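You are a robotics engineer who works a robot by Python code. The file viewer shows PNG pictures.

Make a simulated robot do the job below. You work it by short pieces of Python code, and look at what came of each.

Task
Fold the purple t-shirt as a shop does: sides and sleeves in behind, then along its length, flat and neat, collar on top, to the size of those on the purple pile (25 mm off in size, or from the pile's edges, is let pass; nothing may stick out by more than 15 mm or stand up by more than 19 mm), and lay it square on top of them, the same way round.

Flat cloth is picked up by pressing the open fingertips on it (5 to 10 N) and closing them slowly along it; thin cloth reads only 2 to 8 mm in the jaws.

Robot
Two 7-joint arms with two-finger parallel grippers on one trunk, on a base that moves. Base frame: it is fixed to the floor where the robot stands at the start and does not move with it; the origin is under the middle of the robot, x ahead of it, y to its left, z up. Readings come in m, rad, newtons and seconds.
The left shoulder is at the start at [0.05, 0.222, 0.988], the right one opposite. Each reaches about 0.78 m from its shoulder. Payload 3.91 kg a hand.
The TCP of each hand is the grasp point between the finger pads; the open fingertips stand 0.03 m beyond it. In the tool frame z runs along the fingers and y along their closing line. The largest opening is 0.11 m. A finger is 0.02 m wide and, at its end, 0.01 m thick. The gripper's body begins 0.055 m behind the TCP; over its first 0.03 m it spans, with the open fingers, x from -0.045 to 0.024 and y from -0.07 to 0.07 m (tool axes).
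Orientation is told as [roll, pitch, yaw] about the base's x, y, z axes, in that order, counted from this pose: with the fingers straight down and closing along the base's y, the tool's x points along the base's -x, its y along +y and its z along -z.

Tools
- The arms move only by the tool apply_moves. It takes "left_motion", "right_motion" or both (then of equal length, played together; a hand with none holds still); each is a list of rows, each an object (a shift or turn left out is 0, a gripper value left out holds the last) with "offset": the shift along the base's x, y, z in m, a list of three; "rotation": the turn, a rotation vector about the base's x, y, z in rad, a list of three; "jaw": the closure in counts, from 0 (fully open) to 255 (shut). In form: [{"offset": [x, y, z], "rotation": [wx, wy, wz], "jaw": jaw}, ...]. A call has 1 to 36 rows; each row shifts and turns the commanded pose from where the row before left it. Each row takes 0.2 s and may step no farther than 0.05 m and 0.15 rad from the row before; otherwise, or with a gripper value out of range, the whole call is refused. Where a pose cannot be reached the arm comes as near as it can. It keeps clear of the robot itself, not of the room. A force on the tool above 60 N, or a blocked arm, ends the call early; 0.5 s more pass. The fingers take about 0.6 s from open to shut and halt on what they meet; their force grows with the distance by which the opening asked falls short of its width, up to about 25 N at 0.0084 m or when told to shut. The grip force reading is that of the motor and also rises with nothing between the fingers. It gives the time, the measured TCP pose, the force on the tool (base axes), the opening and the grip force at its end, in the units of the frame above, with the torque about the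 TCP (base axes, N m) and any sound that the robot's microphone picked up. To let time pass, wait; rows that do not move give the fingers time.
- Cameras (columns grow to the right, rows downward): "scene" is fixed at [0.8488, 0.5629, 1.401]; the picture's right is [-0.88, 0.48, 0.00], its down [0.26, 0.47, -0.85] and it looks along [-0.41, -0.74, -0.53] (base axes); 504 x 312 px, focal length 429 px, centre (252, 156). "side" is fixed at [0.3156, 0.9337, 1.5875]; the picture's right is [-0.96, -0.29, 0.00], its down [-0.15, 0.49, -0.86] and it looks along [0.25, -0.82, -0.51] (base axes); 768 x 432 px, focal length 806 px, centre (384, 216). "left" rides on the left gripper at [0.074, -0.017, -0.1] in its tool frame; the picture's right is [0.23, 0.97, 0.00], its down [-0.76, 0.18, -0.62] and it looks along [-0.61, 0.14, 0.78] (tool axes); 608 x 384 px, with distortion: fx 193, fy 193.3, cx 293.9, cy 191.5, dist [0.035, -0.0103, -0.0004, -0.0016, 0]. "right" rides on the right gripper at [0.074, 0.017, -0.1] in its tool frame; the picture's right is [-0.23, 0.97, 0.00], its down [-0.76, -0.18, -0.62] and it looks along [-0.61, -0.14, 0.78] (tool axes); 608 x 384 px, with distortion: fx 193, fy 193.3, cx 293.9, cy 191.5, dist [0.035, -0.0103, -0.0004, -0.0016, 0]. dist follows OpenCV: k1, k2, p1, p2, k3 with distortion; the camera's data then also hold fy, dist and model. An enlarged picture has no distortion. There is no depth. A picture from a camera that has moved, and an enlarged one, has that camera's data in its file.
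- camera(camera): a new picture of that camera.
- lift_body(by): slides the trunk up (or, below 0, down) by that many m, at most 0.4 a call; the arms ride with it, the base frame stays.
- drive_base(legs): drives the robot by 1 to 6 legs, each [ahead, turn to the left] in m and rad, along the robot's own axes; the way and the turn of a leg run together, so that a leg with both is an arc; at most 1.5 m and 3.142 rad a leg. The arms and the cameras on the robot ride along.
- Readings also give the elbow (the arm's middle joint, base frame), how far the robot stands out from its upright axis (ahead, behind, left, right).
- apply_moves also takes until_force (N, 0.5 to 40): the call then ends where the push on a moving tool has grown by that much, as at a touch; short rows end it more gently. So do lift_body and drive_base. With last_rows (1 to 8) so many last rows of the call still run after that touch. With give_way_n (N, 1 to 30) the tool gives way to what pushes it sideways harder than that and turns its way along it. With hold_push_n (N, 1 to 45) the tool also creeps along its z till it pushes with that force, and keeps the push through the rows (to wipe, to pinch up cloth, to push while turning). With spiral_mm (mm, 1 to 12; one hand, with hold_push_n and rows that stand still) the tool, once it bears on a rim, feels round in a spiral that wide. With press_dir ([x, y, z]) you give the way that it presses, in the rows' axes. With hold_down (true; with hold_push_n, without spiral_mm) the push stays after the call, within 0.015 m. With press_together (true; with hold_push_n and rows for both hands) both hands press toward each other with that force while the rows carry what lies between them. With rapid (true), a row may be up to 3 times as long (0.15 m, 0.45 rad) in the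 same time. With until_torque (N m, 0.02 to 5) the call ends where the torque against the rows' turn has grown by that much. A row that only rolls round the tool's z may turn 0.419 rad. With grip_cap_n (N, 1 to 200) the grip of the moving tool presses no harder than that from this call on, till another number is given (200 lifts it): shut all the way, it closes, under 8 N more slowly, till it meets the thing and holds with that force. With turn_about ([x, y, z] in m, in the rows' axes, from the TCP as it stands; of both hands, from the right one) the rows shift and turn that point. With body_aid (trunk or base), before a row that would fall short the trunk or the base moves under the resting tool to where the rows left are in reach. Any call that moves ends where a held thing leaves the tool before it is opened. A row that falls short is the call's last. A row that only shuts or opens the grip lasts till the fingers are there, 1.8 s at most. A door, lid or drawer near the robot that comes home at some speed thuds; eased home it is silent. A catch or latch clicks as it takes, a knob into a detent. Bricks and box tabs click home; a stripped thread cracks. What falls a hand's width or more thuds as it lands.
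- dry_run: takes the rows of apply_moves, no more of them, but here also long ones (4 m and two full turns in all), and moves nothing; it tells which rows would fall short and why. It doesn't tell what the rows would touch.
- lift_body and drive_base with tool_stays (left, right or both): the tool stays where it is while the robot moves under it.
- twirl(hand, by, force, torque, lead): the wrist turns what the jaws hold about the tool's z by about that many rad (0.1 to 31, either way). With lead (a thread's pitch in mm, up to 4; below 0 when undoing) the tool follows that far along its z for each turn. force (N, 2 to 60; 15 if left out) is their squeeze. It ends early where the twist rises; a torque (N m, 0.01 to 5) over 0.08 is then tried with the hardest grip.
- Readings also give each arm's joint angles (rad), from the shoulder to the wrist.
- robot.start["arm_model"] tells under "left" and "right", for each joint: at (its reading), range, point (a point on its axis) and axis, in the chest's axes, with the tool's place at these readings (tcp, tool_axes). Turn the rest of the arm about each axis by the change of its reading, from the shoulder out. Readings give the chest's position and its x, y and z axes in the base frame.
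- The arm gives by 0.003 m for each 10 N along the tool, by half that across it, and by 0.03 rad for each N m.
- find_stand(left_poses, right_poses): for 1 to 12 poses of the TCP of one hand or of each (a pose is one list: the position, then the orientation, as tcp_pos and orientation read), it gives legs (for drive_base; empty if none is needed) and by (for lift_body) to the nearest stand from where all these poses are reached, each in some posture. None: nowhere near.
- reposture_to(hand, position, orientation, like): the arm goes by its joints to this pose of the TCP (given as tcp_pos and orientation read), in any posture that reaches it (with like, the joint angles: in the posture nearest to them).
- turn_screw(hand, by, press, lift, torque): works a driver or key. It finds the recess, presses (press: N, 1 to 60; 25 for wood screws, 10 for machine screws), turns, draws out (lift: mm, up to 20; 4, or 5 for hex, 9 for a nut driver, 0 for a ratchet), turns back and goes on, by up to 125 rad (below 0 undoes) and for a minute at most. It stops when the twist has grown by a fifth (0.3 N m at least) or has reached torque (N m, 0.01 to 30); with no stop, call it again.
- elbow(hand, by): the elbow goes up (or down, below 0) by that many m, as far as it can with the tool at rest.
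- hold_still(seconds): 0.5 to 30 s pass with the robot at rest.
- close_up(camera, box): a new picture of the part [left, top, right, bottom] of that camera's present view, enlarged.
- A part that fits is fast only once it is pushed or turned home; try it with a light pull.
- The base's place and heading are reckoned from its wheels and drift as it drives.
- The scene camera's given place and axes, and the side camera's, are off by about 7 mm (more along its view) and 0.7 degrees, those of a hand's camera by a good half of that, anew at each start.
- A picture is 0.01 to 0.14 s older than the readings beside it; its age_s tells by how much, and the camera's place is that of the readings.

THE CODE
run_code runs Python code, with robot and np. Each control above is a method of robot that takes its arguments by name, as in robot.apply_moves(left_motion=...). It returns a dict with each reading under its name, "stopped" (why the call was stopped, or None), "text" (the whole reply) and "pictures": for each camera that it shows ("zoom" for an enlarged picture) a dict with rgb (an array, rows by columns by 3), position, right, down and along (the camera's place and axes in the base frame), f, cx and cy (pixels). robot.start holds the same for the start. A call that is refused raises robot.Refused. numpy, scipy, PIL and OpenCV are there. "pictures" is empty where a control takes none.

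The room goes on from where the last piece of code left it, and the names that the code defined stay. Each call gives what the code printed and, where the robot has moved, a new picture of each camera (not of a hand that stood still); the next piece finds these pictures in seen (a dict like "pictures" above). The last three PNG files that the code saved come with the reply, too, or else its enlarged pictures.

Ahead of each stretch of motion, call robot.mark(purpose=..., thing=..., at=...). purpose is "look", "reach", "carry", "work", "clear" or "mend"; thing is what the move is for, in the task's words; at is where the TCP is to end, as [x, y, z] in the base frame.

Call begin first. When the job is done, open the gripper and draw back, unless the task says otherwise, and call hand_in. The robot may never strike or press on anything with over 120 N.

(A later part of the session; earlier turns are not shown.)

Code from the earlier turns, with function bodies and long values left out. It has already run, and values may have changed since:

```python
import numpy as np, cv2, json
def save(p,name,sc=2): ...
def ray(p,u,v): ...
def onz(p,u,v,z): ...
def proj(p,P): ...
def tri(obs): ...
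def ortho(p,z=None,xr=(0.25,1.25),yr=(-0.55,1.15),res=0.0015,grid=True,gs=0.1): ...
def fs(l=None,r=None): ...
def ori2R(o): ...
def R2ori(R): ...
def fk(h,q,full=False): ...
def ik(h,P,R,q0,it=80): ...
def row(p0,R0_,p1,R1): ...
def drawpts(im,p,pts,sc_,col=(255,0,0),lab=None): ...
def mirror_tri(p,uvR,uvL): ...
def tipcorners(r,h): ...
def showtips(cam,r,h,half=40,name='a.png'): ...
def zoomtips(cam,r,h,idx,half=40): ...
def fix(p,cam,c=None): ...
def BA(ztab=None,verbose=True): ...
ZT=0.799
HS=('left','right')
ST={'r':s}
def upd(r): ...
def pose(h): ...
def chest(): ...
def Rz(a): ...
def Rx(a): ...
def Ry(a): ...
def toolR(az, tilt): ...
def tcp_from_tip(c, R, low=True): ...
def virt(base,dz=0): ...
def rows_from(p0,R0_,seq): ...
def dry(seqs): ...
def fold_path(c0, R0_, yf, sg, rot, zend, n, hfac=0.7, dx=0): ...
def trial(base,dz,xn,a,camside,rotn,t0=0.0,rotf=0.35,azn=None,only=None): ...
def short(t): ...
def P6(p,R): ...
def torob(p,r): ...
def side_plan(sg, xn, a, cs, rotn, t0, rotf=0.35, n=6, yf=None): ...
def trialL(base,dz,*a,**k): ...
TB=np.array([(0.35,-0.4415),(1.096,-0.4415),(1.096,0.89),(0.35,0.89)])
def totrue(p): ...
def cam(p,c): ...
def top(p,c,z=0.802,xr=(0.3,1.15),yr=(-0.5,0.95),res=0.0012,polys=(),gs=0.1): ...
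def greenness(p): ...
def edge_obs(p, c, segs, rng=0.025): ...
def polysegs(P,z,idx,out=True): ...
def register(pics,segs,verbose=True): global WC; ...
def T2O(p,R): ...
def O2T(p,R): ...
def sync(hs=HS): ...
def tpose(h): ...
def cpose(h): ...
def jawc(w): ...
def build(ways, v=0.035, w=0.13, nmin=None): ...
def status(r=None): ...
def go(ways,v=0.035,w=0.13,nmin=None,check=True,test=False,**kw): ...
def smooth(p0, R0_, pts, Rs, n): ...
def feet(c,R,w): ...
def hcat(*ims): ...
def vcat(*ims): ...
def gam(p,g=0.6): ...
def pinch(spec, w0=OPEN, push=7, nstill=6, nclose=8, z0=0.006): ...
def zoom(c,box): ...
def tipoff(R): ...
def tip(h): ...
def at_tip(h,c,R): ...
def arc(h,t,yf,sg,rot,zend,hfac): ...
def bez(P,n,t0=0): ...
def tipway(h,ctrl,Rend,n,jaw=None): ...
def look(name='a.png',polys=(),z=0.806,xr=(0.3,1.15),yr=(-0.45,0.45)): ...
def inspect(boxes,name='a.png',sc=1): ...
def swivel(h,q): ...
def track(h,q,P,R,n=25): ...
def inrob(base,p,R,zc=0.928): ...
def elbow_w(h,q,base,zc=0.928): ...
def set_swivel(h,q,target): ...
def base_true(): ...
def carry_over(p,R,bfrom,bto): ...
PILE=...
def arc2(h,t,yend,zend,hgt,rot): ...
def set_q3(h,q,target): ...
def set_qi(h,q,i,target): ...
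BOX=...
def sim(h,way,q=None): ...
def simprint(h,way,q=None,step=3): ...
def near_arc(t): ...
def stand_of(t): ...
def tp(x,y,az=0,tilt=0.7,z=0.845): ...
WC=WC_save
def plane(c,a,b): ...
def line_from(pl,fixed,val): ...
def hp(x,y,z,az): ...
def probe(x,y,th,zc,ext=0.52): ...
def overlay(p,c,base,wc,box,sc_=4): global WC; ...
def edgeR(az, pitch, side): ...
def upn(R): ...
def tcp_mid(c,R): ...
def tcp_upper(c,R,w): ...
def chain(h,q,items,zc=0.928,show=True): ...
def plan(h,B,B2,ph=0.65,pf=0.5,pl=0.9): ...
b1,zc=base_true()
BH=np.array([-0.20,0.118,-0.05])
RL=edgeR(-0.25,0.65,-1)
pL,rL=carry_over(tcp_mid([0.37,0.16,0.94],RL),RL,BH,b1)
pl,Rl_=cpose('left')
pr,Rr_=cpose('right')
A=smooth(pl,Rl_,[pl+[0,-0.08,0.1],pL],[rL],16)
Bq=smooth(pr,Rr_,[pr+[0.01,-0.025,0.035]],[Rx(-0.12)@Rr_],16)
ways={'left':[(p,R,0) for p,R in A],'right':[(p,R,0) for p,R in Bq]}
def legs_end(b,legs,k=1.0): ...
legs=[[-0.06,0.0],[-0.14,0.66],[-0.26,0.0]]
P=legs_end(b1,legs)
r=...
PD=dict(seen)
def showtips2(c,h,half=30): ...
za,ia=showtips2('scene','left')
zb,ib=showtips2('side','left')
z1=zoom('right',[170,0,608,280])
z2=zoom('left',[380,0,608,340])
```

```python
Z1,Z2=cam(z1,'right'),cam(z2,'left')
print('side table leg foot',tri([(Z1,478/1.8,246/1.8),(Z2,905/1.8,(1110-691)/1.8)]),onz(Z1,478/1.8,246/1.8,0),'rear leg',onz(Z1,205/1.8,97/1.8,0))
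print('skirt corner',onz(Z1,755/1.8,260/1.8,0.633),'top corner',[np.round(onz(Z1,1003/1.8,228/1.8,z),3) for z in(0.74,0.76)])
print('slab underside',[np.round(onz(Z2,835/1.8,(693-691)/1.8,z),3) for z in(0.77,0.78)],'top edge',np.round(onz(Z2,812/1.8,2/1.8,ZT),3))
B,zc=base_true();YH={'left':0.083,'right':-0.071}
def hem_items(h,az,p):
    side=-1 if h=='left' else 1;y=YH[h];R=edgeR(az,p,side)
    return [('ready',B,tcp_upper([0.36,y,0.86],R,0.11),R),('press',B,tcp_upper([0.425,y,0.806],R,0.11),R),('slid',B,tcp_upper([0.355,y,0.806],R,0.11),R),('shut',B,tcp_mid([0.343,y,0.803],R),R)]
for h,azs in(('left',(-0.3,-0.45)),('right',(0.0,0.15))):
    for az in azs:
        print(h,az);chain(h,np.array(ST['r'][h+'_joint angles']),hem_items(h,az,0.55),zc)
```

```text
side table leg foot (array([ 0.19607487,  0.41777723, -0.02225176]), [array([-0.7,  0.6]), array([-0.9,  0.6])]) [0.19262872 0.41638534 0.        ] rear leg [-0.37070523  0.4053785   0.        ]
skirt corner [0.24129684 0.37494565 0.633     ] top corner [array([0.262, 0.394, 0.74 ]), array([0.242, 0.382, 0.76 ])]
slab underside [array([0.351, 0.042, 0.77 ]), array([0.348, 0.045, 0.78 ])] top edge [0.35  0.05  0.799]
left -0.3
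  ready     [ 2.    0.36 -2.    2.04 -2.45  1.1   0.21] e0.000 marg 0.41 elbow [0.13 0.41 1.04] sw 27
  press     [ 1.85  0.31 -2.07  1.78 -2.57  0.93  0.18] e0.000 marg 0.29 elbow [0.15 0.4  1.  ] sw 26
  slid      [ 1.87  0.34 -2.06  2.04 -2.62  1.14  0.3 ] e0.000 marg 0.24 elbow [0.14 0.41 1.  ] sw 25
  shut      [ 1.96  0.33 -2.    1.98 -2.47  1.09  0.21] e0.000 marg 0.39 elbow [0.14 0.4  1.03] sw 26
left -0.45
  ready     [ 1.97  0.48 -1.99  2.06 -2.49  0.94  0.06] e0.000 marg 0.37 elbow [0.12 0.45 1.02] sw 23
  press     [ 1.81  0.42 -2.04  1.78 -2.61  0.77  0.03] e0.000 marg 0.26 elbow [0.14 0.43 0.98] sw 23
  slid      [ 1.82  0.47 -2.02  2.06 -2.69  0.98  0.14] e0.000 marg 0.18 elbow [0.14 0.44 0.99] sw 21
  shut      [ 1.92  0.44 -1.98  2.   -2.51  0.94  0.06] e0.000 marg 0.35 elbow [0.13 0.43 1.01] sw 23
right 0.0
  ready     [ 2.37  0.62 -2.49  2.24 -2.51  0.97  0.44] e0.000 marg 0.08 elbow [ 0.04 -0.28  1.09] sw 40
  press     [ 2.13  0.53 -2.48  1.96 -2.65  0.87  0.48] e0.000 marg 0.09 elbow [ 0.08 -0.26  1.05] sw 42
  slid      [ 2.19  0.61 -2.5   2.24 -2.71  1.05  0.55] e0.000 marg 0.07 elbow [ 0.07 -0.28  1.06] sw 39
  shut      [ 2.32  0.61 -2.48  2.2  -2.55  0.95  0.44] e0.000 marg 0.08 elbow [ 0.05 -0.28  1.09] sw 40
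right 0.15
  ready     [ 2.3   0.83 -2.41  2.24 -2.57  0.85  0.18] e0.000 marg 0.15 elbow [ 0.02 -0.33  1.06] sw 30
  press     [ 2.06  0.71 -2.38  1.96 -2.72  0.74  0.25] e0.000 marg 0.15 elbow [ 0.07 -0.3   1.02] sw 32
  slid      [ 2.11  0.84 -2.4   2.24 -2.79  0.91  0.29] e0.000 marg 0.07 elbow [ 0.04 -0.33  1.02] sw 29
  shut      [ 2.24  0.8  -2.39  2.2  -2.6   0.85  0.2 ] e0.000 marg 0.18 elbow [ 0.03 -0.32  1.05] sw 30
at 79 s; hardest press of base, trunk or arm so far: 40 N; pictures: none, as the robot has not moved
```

```python
RH={'left':edgeR(-0.45,0.6,-1),'right':edgeR(0.02,0.6,1)}
def up_pose(h,x,z,w=0.11,y=None): return (tcp_upper([x,YH[h] if y is None else y,z],RH[h],w),RH[h])
ways={}
pr,Rr_=cpose('right');pl,Rl_=cpose('left')
e=up_pose('right',0.375,0.865)[0]
ways['right']=smooth(pr,Rr_,[[0.10,-0.02,0.92],[0.26,-0.075,0.88],e],[RH['right']],18)
e=up_pose('left',0.375,0.865)[0]
ways['left']=smooth(pl,Rl_,[[0.31,0.16,0.92],[0.30,0.125,0.85],e],[RH['left']],18)
for h in HS: ways[h]+=[up_pose(h,0.395,0.848),up_pose(h,0.414,0.833),up_pose(h,0.425,0.822)]
for h in HS:
    print(h);simprint(h,ways[h],step=4)
    lo=np.array([p+0.03*R[:,2]-0.055*upn(R) for p,R in ways[h]]);print(' lower tip',np.round(lo[-8:,[0,2]],3).tolist())
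go(ways,v=0.05,w=0.15,test=True)
```

```text
left
   [ 2.25  0.55 -1.92  1.84 -1.88  1.02 -0.31] e0.0000 elbow [0.078 0.465 1.086] sw 24 rob [0.26 0.36 0.16]
   [ 2.22  0.57 -1.93  1.97 -1.99  1.01 -0.21] e0.0000 elbow [0.081 0.469 1.079] sw 25 rob [0.26 0.37 0.15]
   [ 2.15  0.55 -1.96  2.04 -2.14  0.98 -0.1 ] e0.0000 elbow [0.093 0.463 1.065] sw 25 rob [0.27 0.36 0.14]
   [ 2.07  0.51 -1.98  2.05 -2.27  0.95 -0.03] e0.0000 elbow [0.108 0.453 1.049] sw 25 rob [0.29 0.35 0.12]
   [ 2.01  0.47 -1.99  2.   -2.34  0.9  -0.04] e0.0000 elbow [0.118 0.444 1.036] sw 24 rob [0.3  0.34 0.11]
   [ 1.88  0.42 -2.03  1.78 -2.43  0.76 -0.08] e0.0000 elbow [0.137 0.428 1.003] sw 24 rob [0.32 0.33 0.08]
 lower tip [[0.308, 0.788], [0.31, 0.783], [0.313, 0.779], [0.316, 0.776], [0.319, 0.774], [0.339, 0.757], [0.358, 0.742], [0.369, 0.731]]
right
   [ 2.38  0.24 -1.63  2.06 -0.67  1.09 -0.57] e0.0001 elbow [ 0.058 -0.17   1.139] sw 36 rob [ 0.25 -0.27  0.21]
   [ 2.46  0.62 -1.79  2.24 -0.9   1.15 -0.61] e0.0001 elbow [ 0.016 -0.276  1.12 ] sw 30 rob [ 0.21 -0.38  0.19]
   [ 2.46  0.85 -1.99  2.27 -1.29  1.11 -0.61] e0.0001 elbow [-0.011 -0.33   1.084] sw 22 rob [ 0.19 -0.43  0.16]
   [ 2.38  0.89 -2.15  2.23 -1.79  0.99 -0.38] e0.0001 elbow [-1.000e-03 -3.380e-01  1.064e+00] sw 22 rob [ 0.2  -0.44  0.14]
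   [ 2.21  0.81 -2.19  2.18 -2.29  1.01  0.01] e0.0001 elbow [ 0.033 -0.324  1.046] sw 24 rob [ 0.23 -0.43  0.12]
   [ 2.01  0.7  -2.21  1.96 -2.49  0.93  0.12] e0.0000 elbow [ 0.072 -0.299  1.017] sw 26 rob [ 0.27 -0.4   0.09]
 lower tip [[0.255, 0.802], [0.273, 0.794], [0.288, 0.787], [0.302, 0.78], [0.313, 0.774], [0.333, 0.757], [0.352, 0.742], [0.363, 0.731]]
21 rows: every row is in reach
at 79 s; hardest press of base, trunk or arm so far: 40 N; pictures: scene, side
```

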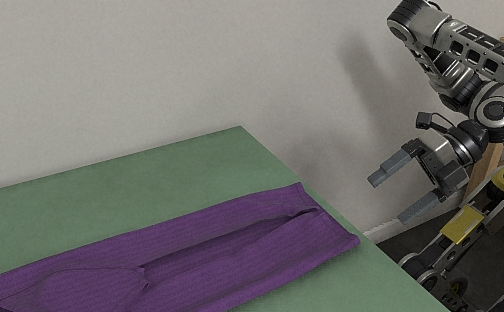

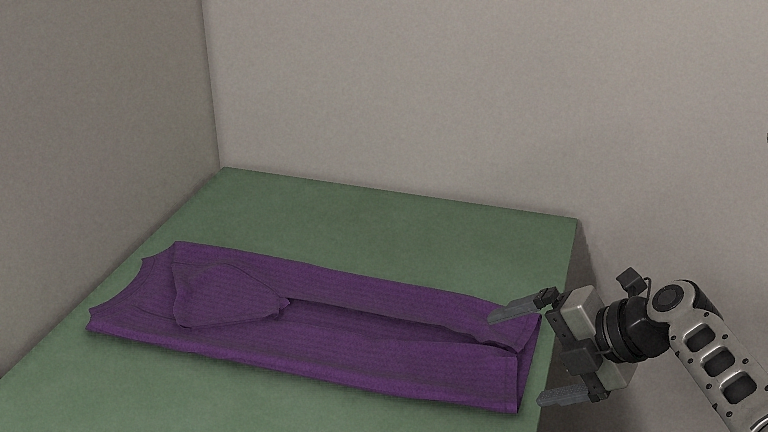

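```python
RH={'left':edgeR(-0.33,0.6,-1),'right':edgeR(0.09,0.6,1)}
e=up_pose('right',0.375,0.865)[0]
ways['right']=smooth(pr,Rr_,[[0.10,-0.02,0.92],[0.26,-0.075,0.88],e],[RH['right']],18)
e=up_pose('left',0.375,0.865)[0]
ways['left']=smooth(pl,Rl_,[[0.31,0.16,0.92],[0.30,0.115,0.85],e],[RH['left']],18)
for h in HS: ways[h]+=[up_pose(h,0.395,0.848),up_pose(h,0.412,0.834),up_pose(h,0.423,0.823)]
robot.mark(purpose='reach',thing='hem of the purple t-shirt',at=[float(x) for x in T2O(*ways['left'][-1])[0]])
r=go(ways,v=0.05,w=0.15)
Z=inspect([('side',[430,280,680,425]),('scene',[260,150,440,280]),('left',[100,0,500,260]),('right',[100,0,500,260])])
```

```text
t 84.0 stopped None chest [-0.1878, 0.1182, 0.9276]
left tcp [0.3698 0.101  0.7943] err [-0.4 -0.1 -0.2] 0.005 F [-3.3, 0.5, -0.6] w 0.1102 0.1 elbow [0.147, 0.414, 1.008] q [1.887, 0.347, -2.032, 1.78, -2.429, 0.897, 0.047]
right tcp [ 0.367  -0.0757  0.7946] err [-0.4  0.3  0.1] 0.004 F [1.1, 0.2, -0.1] w 0.1102 0.0 elbow [0.06, -0.307, 1.006] q [1.977, 0.77, -2.164, 1.969, -2.503, 0.873, 0.012]
["left joints allow a turn about the tool's z of: [3.665, -3.84]", "right joints allow a turn about the tool's z of: [4.014, -3.316]", 'hardest press of base, trunk or arm so far: 40 N', 'stops so far: 2']
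at 84 s; hardest press of base, trunk or arm so far: 40 N; pictures: scene, right, left, side, a.png
```

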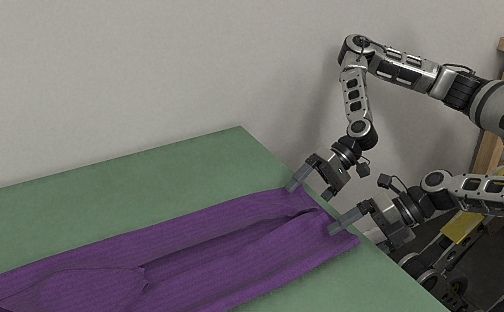

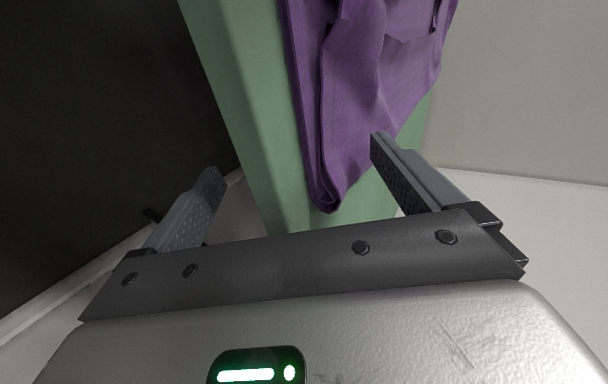

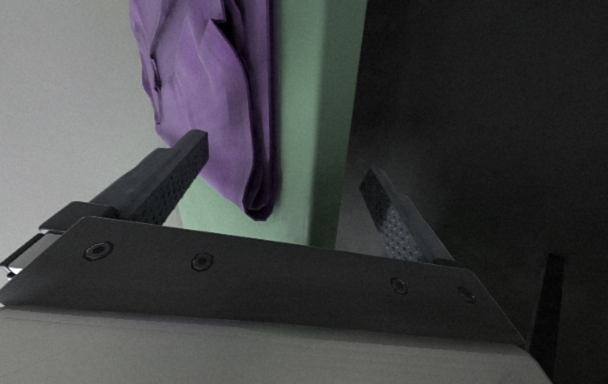

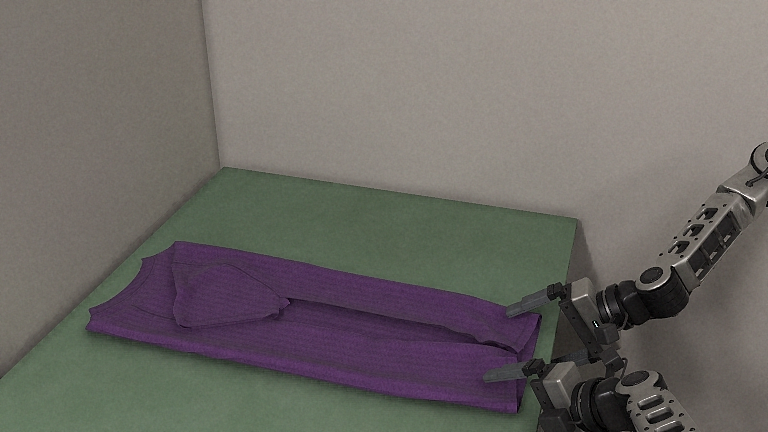

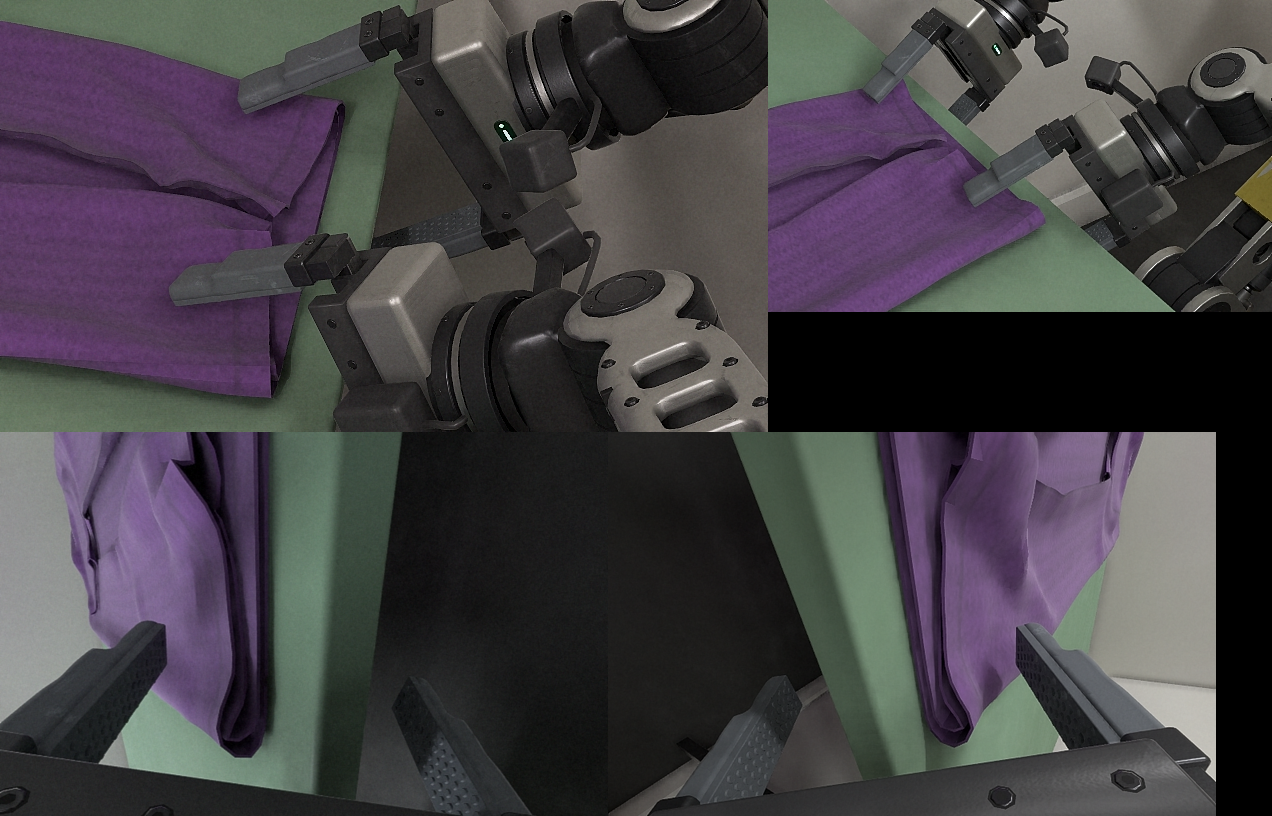

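```python
def uptip(h):
    p,R=tpose(h);return p+0.03*R[:,2]+ST['r'][h+'_gripper_width']/2*upn(R)
def lotip(h):
    p,R=tpose(h);return p+0.03*R[:,2]-ST['r'][h+'_gripper_width']/2*upn(R)
robot.mark(purpose='work',thing='hem of the purple t-shirt, slid over the table edge',at=[float(x) for x in T2O(*up_pose('left',0.358,0.806))[0]])
dv=Rz(-WC[2])@np.array([-0.05,0,0])
rows=[{'offset':[0,0,-0.005]}]*2+[{'offset':[0,0,0]}]*4+[{'offset':[float(x) for x in dv/8]}]*8
r=upd(robot.apply_moves(left_motion=rows,right_motion=rows,hold_push_n=5,press_dir=[0,0,-1]));sync();status()
print(uptip('left'),uptip('right'))
Z=inspect([('side',[430,280,680,425]),('scene',[260,150,440,280]),('left',[100,0,500,260]),('right',[100,0,500,260])])
look('b.png',[BOX],z=0.806)
```

```text
t 87.2 stopped None chest [-0.1881, 0.1182, 0.9276]
left tcp [0.3206 0.1018 0.7746] err [0. 0. 0.] 0.0 F [1.5, 0.7, 4.7] w 0.1102 0.2 elbow [0.148, 0.423, 0.992] q [1.831, 0.379, -2.018, 1.972, -2.581, 1.058, 0.18]
right tcp [ 0.3185 -0.0752  0.7744] err [0. 0. 0.] 0.0 F [3.3, -0.6, 5.8] w 0.1102 0.1 elbow [0.047, -0.326, 0.987] q [1.911, 0.859, -2.149, 2.164, -2.663, 1.004, 0.106]
["left joints allow a turn about the tool's z of: [3.84, -3.665]", "right joints allow a turn about the tool's z of: [4.014, -3.491]", 'hardest press of base, trunk or arm so far: 40 N', 'stops so far: 2']
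[0.37295804 0.08390884 0.80409359] [ 0.37368477 -0.07013397  0.80378271]
at 88 s; hardest press of base, trunk or arm so far: 40 N; pictures: scene, right, left, side, a.png, b.png
```

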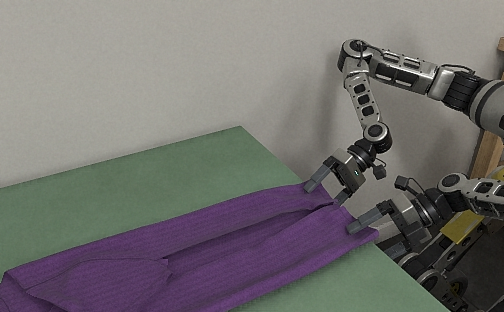

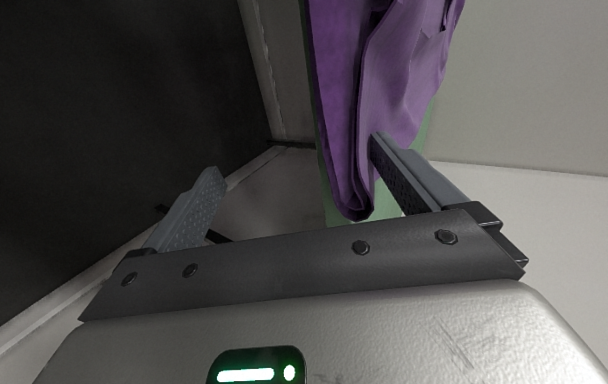

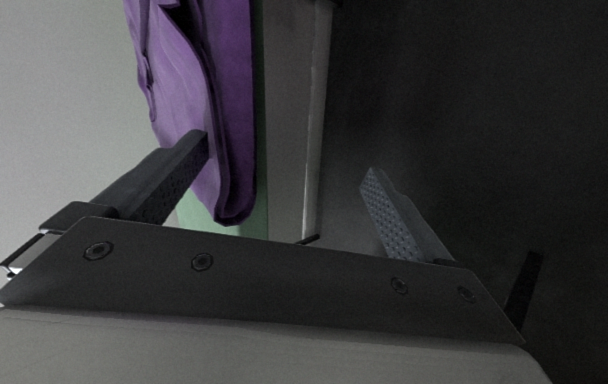

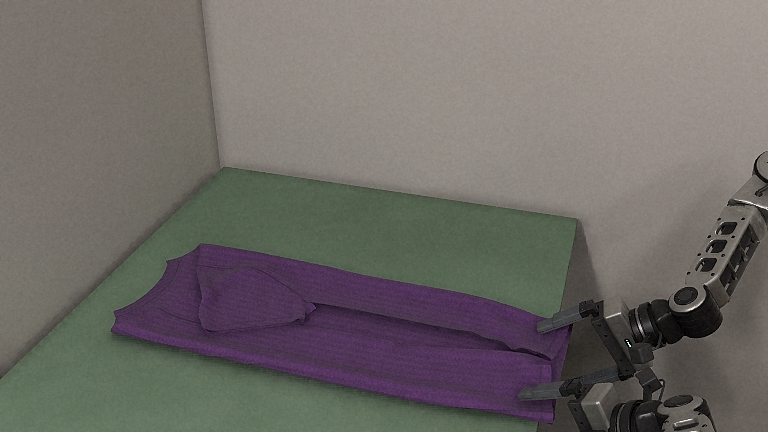

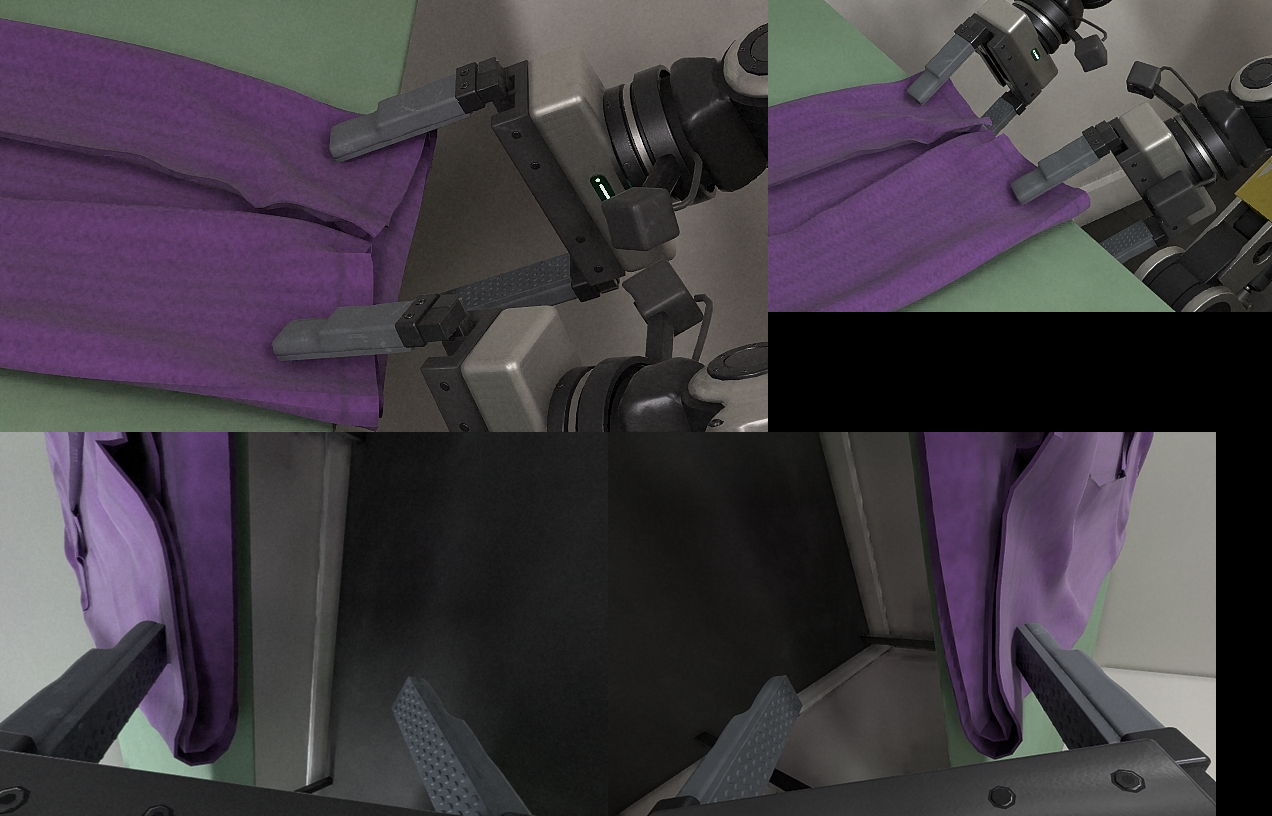

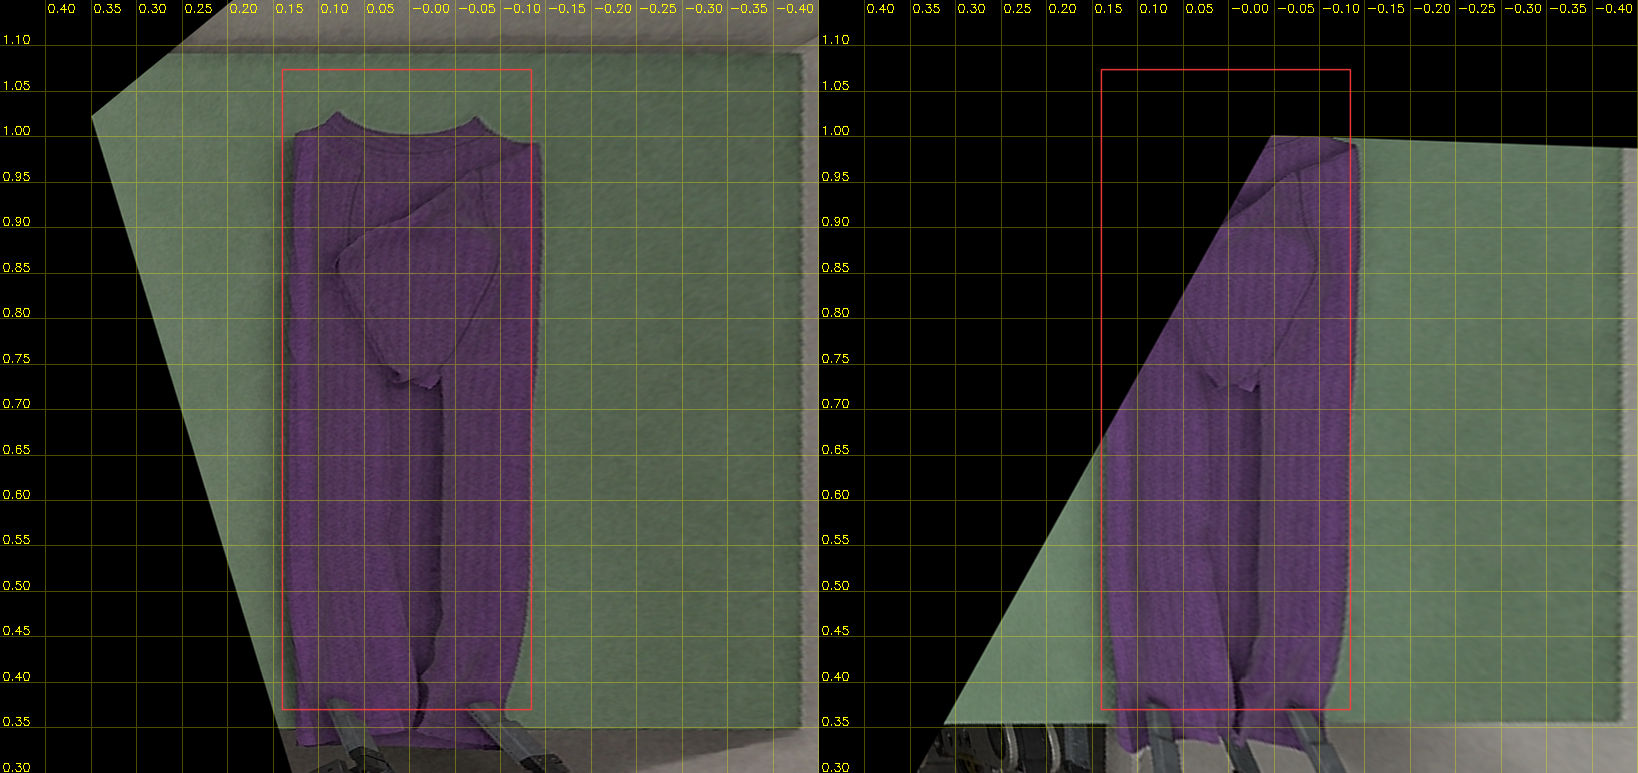

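```python
dv=Rz(-WC[2])@np.array([-0.017,0,0])
rows=[{'offset':[float(x) for x in dv/3]}]*3
r=upd(robot.apply_moves(left_motion=rows,right_motion=rows,hold_push_n=5,press_dir=[0,0,-1]));sync();status()
print(uptip('left'),uptip('right'),lotip('left'),lotip('right'))
Z=inspect([('side',[430,280,680,425]),('scene',[260,150,440,280]),('left',[100,0,500,260]),('right',[100,0,500,260])])
```

```text
t 88.6 stopped None chest [-0.1882, 0.1182, 0.9276]
left tcp [0.3033 0.1018 0.7747] err [0. 0. 0.] 0.0 F [1.2, 0.4, 3.8] w 0.1102 0.1 elbow [0.148, 0.424, 0.992] q [1.831, 0.384, -2.011, 2.035, -2.594, 1.112, 0.208]
right tcp [ 0.3004 -0.0756  0.7745] err [0. 0. 0.] 0.0 F [2.2, 0.1, 3.8] w 0.1102 0.1 elbow [0.041, -0.332, 0.984] q [1.911, 0.89, -2.149, 2.234, -2.681, 1.047, 0.117]
["left joints allow a turn about the tool's z of: [3.84, -3.491]", "right joints allow a turn about the tool's z of: [3.84, -3.491]", 'hardest press of base, trunk or arm so far: 40 N', 'stops so far: 2']
[0.35569254 0.08402429 0.80419359] [ 0.35564384 -0.07049798  0.80377169] [0.29821389 0.10337971 0.71218483] [ 0.29491084 -0.07639289  0.71200681]
at 89 s; hardest press of base, trunk or arm so far: 40 N; pictures: scene, right, left, side, a.png
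```

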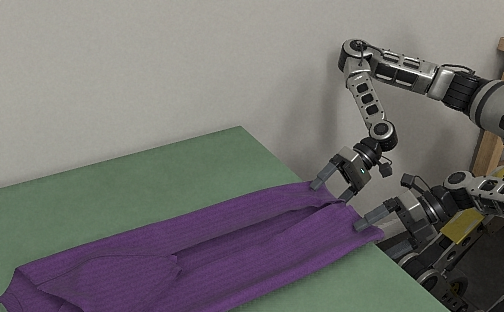

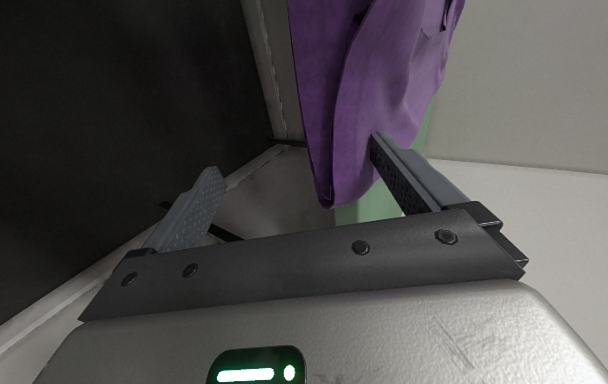

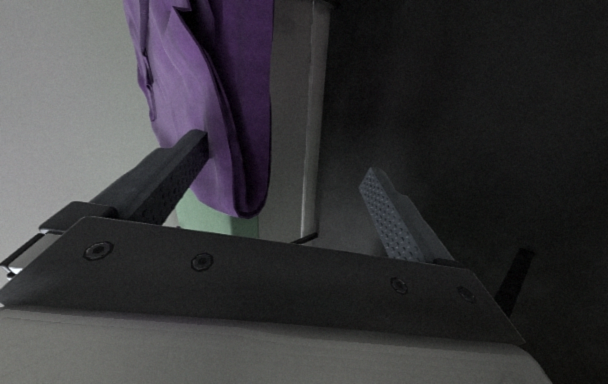

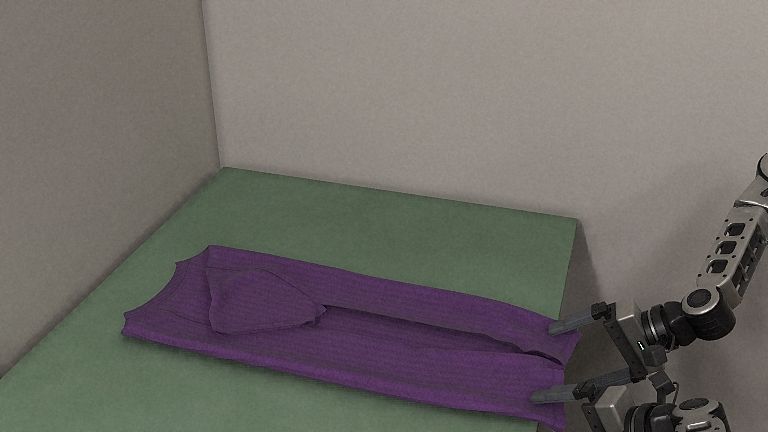

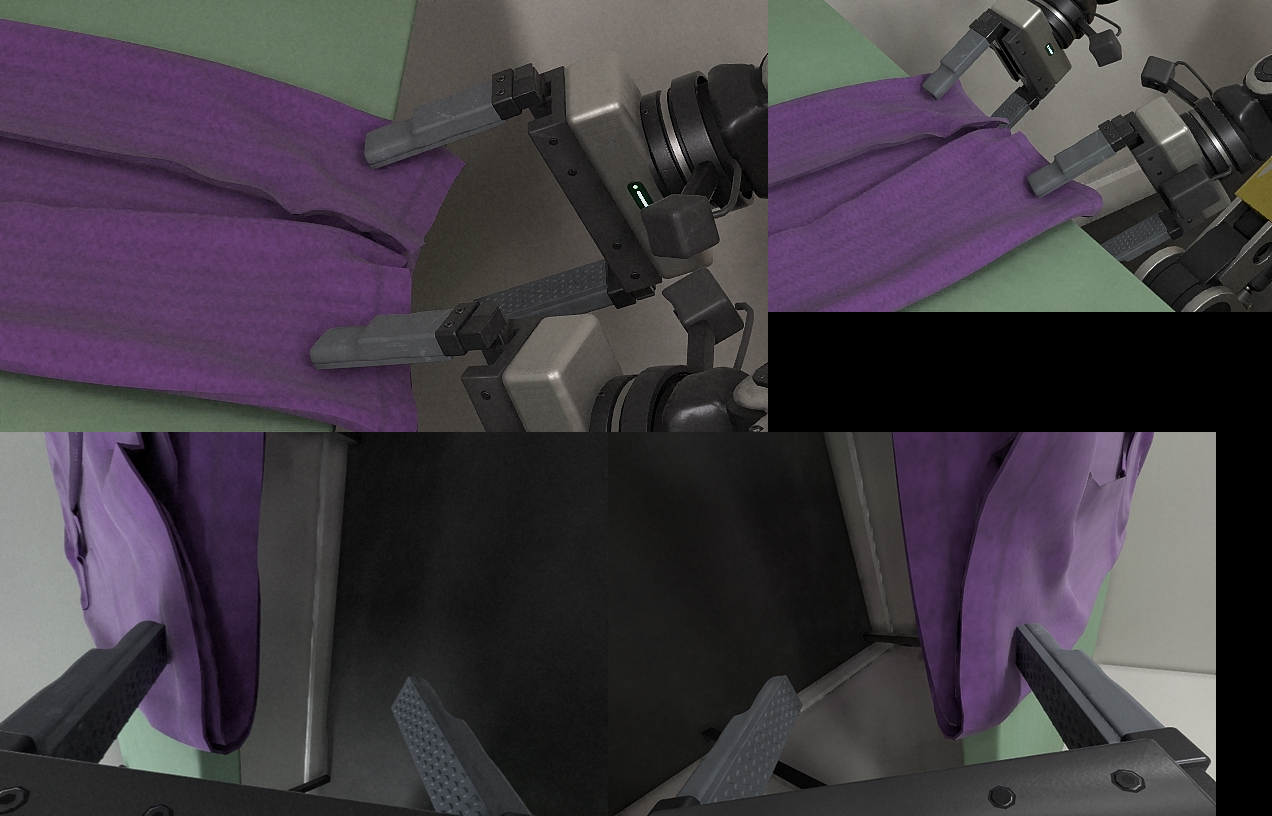

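```python
import inspect as _ins
status()
```

```text
t 88.6 stopped None chest [-0.1882, 0.1182, 0.9276]
left tcp [0.3033 0.1018 0.7747] err [0. 0. 0.] 0.0 F [1.2, 0.4, 3.8] w 0.1102 0.1 elbow [0.148, 0.424, 0.992] q [1.831, 0.384, -2.011, 2.035, -2.594, 1.112, 0.208]
right tcp [ 0.3004 -0.0756  0.7745] err [0. 0. 0.] 0.0 F [2.2, 0.1, 3.8] w 0.1102 0.1 elbow [0.041, -0.332, 0.984] q [1.911, 0.89, -2.149, 2.234, -2.681, 1.047, 0.117]
["left joints allow a turn about the tool's z of: [3.84, -3.491]", "right joints allow a turn about the tool's z of: [3.84, -3.491]", 'hardest press of base, trunk or arm so far: 40 N', 'stops so far: 2']
at 89 s; hardest press of base, trunk or arm so far: 40 N; pictures: none, as the robot has not moved
```

```python
Zs=inspect([('side',[430,280,680,425]),('scene',[260,150,440,280]),('left',[100,0,500,260]),('right',[100,0,500,260])],'a.png')
look('b.png')
for h in HS: print(h,uptip(h).round(4),lotip(h).round(4))
```

```text
left [0.3557 0.084  0.8042] [0.2982 0.1034 0.7122]
right [ 0.3556 -0.0705  0.8038] [ 0.2949 -0.0764  0.712 ]
at 89 s; hardest press of base, trunk or arm so far: 40 N; pictures: a.png, b.png
```

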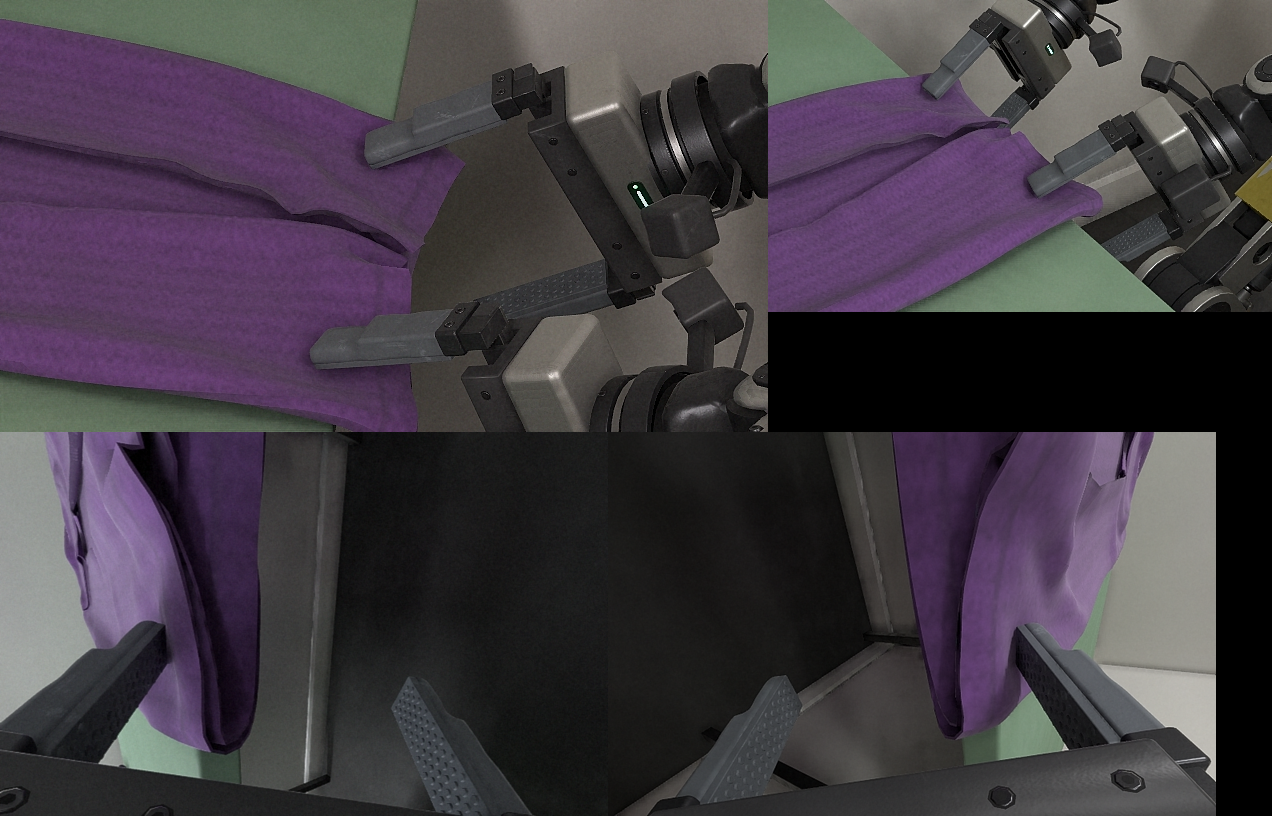

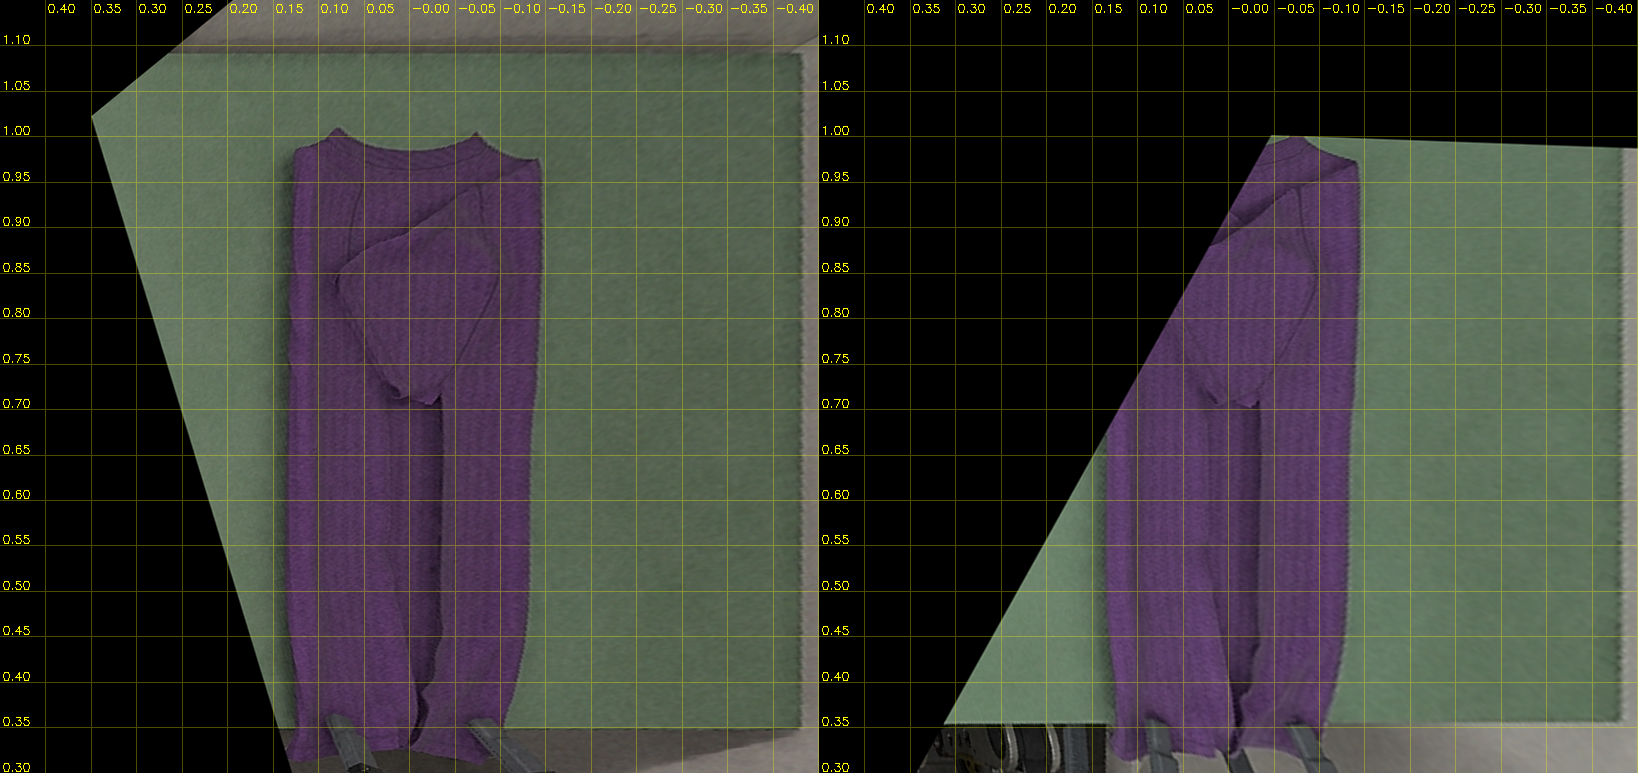

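```python
def lo_pose(h,x,z,w):
    R=RH[h];u=upn(R);up=np.array([x,0,z])+w*u;up[1]=YH[h]
    return (tcp_upper(up,R,w),R)
key=np.array([[0.11,0.300,0.7235],[0.10,0.316,0.735],[0.075,0.336,0.755],[0.05,0.340,0.775],[0.028,0.340,0.790],[0.014,0.340,0.797],[0.0,0.340,0.800]])
ws=[0.11,0.103,0.095,0.086,0.077,0.068,0.059,0.05,0.041,0.032,0.023,0.014,0.0,0.0,0.0]
ways={}
for h in HS:
    L=[]
    for w in ws:
        x=np.interp(-w,-key[:,0],key[:,1]);z=np.interp(-w,-key[:,0],key[:,2])
        p,R=lo_pose(h,x,z,w);L.append((p,R,jawc(w)))
    ways[h]=L
for p,R,j in ways['right']: print(p.round(4),j)
go(ways,test=True)
for h in HS: simprint(h,[x[:2] for x in ways[h]],step=5)
```

```text
[ 0.3063 -0.076   0.7858] 0
[ 0.3155 -0.0758  0.791 ] 16
[ 0.3221 -0.0756  0.7951] 35
[ 0.3267 -0.0754  0.7986] 56
[ 0.3314 -0.0752  0.8021] 77
[ 0.3316 -0.075   0.8056] 97
[ 0.3305 -0.0747  0.8091] 118
[ 0.3294 -0.0745  0.8126] 139
[ 0.3269 -0.0743  0.815 ] 160
[ 0.3243 -0.074   0.8174] 181
[ 0.3218 -0.0738  0.8189] 202
[ 0.3193 -0.0736  0.8197] 223
[ 0.3153 -0.0732  0.8169] 255
[ 0.3153 -0.0732  0.8169] 255
[ 0.3153 -0.0732  0.8169] 255
15 rows: every row is in reach
   [ 1.89  0.38 -1.98  1.93 -2.45  1.02  0.09] e0.0000 elbow [0.138 0.416 1.009] sw 23 rob [0.32 0.31 0.08]
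   [ 1.93  0.37 -1.96  1.94 -2.41  1.04  0.08] e0.0000 elbow [0.135 0.414 1.019] sw 23 rob [0.32 0.31 0.09]
   [ 1.93  0.36 -1.96  1.97 -2.41  1.07  0.1 ] e0.0000 elbow [0.136 0.412 1.02 ] sw 23 rob [0.32 0.31 0.09]
   [ 1.98  0.85 -2.12  2.12 -2.52  0.97  0.02] e0.0000 elbow [ 0.047 -0.331  1.002] sw 20 rob [ 0.25 -0.43  0.07]
   [ 2.03  0.86 -2.11  2.15 -2.47  0.99 -0.01] e0.0000 elbow [ 0.041 -0.333  1.009] sw 19 rob [ 0.24 -0.44  0.08]
   [ 2.03  0.87 -2.11  2.18 -2.48  1.01  0.01] e0.0000 elbow [ 0.038 -0.335  1.009] sw 19 rob [ 0.24 -0.44  0.08]
at 89 s; hardest press of base, trunk or arm so far: 40 N; pictures: scene, side
```

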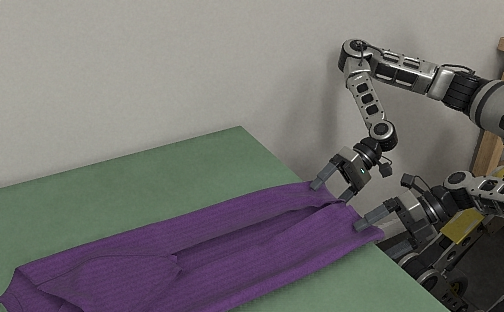

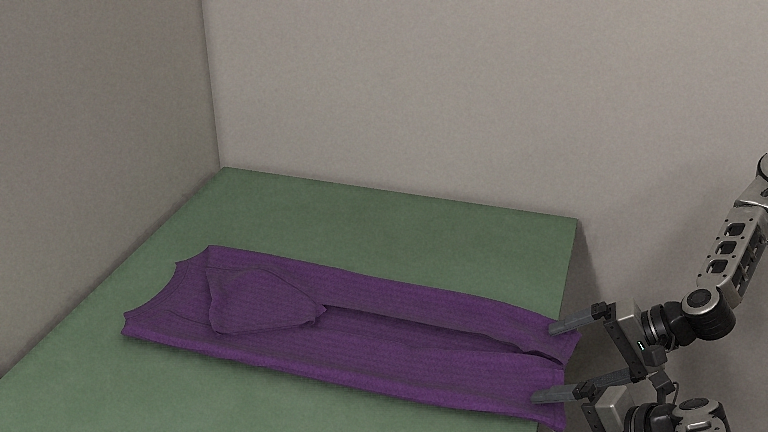

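```python
for h in HS: ways[h]=[(p+np.array([0,0,0.003]),R,j) for p,R,j in ways[h]]
robot.mark(purpose='reach',thing='hem of the purple t-shirt',at=[float(x) for x in ways['right'][-1][0]])
r=go(ways);sync()
for h in HS: print(h,uptip(h).round(4),lotip(h).round(4))
Zs=inspect([('side',[430,280,680,425]),('scene',[260,150,440,280]),('left',[100,60,500,320]),('right',[100,60,500,320])],'a.png')
```

```text
t 92.5 stopped None chest [-0.188, 0.1183, 0.9267]
left tcp [0.3168 0.0909 0.8199] err [ 0.2 -0.1 -0. ] 0.009 F [1.8, -1.4, 3.3] w 0.0072 9.6 elbow [0.14, 0.418, 1.023] q [1.941, 0.361, -1.957, 1.965, -2.384, 1.063, 0.087]
right tcp [ 0.3156 -0.0731  0.8192] err [ 0.2  0.1 -0.7] 0.003 F [2.8, 0.7, 2.3] w 0.0076 11.4 elbow [0.035, -0.328, 1.01] q [2.042, 0.873, -2.114, 2.183, -2.461, 1.009, 0.002]
["left joints allow a turn about the tool's z of: [3.84, -3.665]", "right joints allow a turn about the tool's z of: [4.014, -3.316]", 'hardest press of base, trunk or arm so far: 40 N', 'stops so far: 2']
left [0.342  0.0823 0.8057] [0.3381 0.0837 0.7998]
right [ 0.3423 -0.0706  0.8053] [ 0.338  -0.071   0.7991]
at 93 s; hardest press of base, trunk or arm so far: 40 N; pictures: scene, right, left, side, a.png
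```

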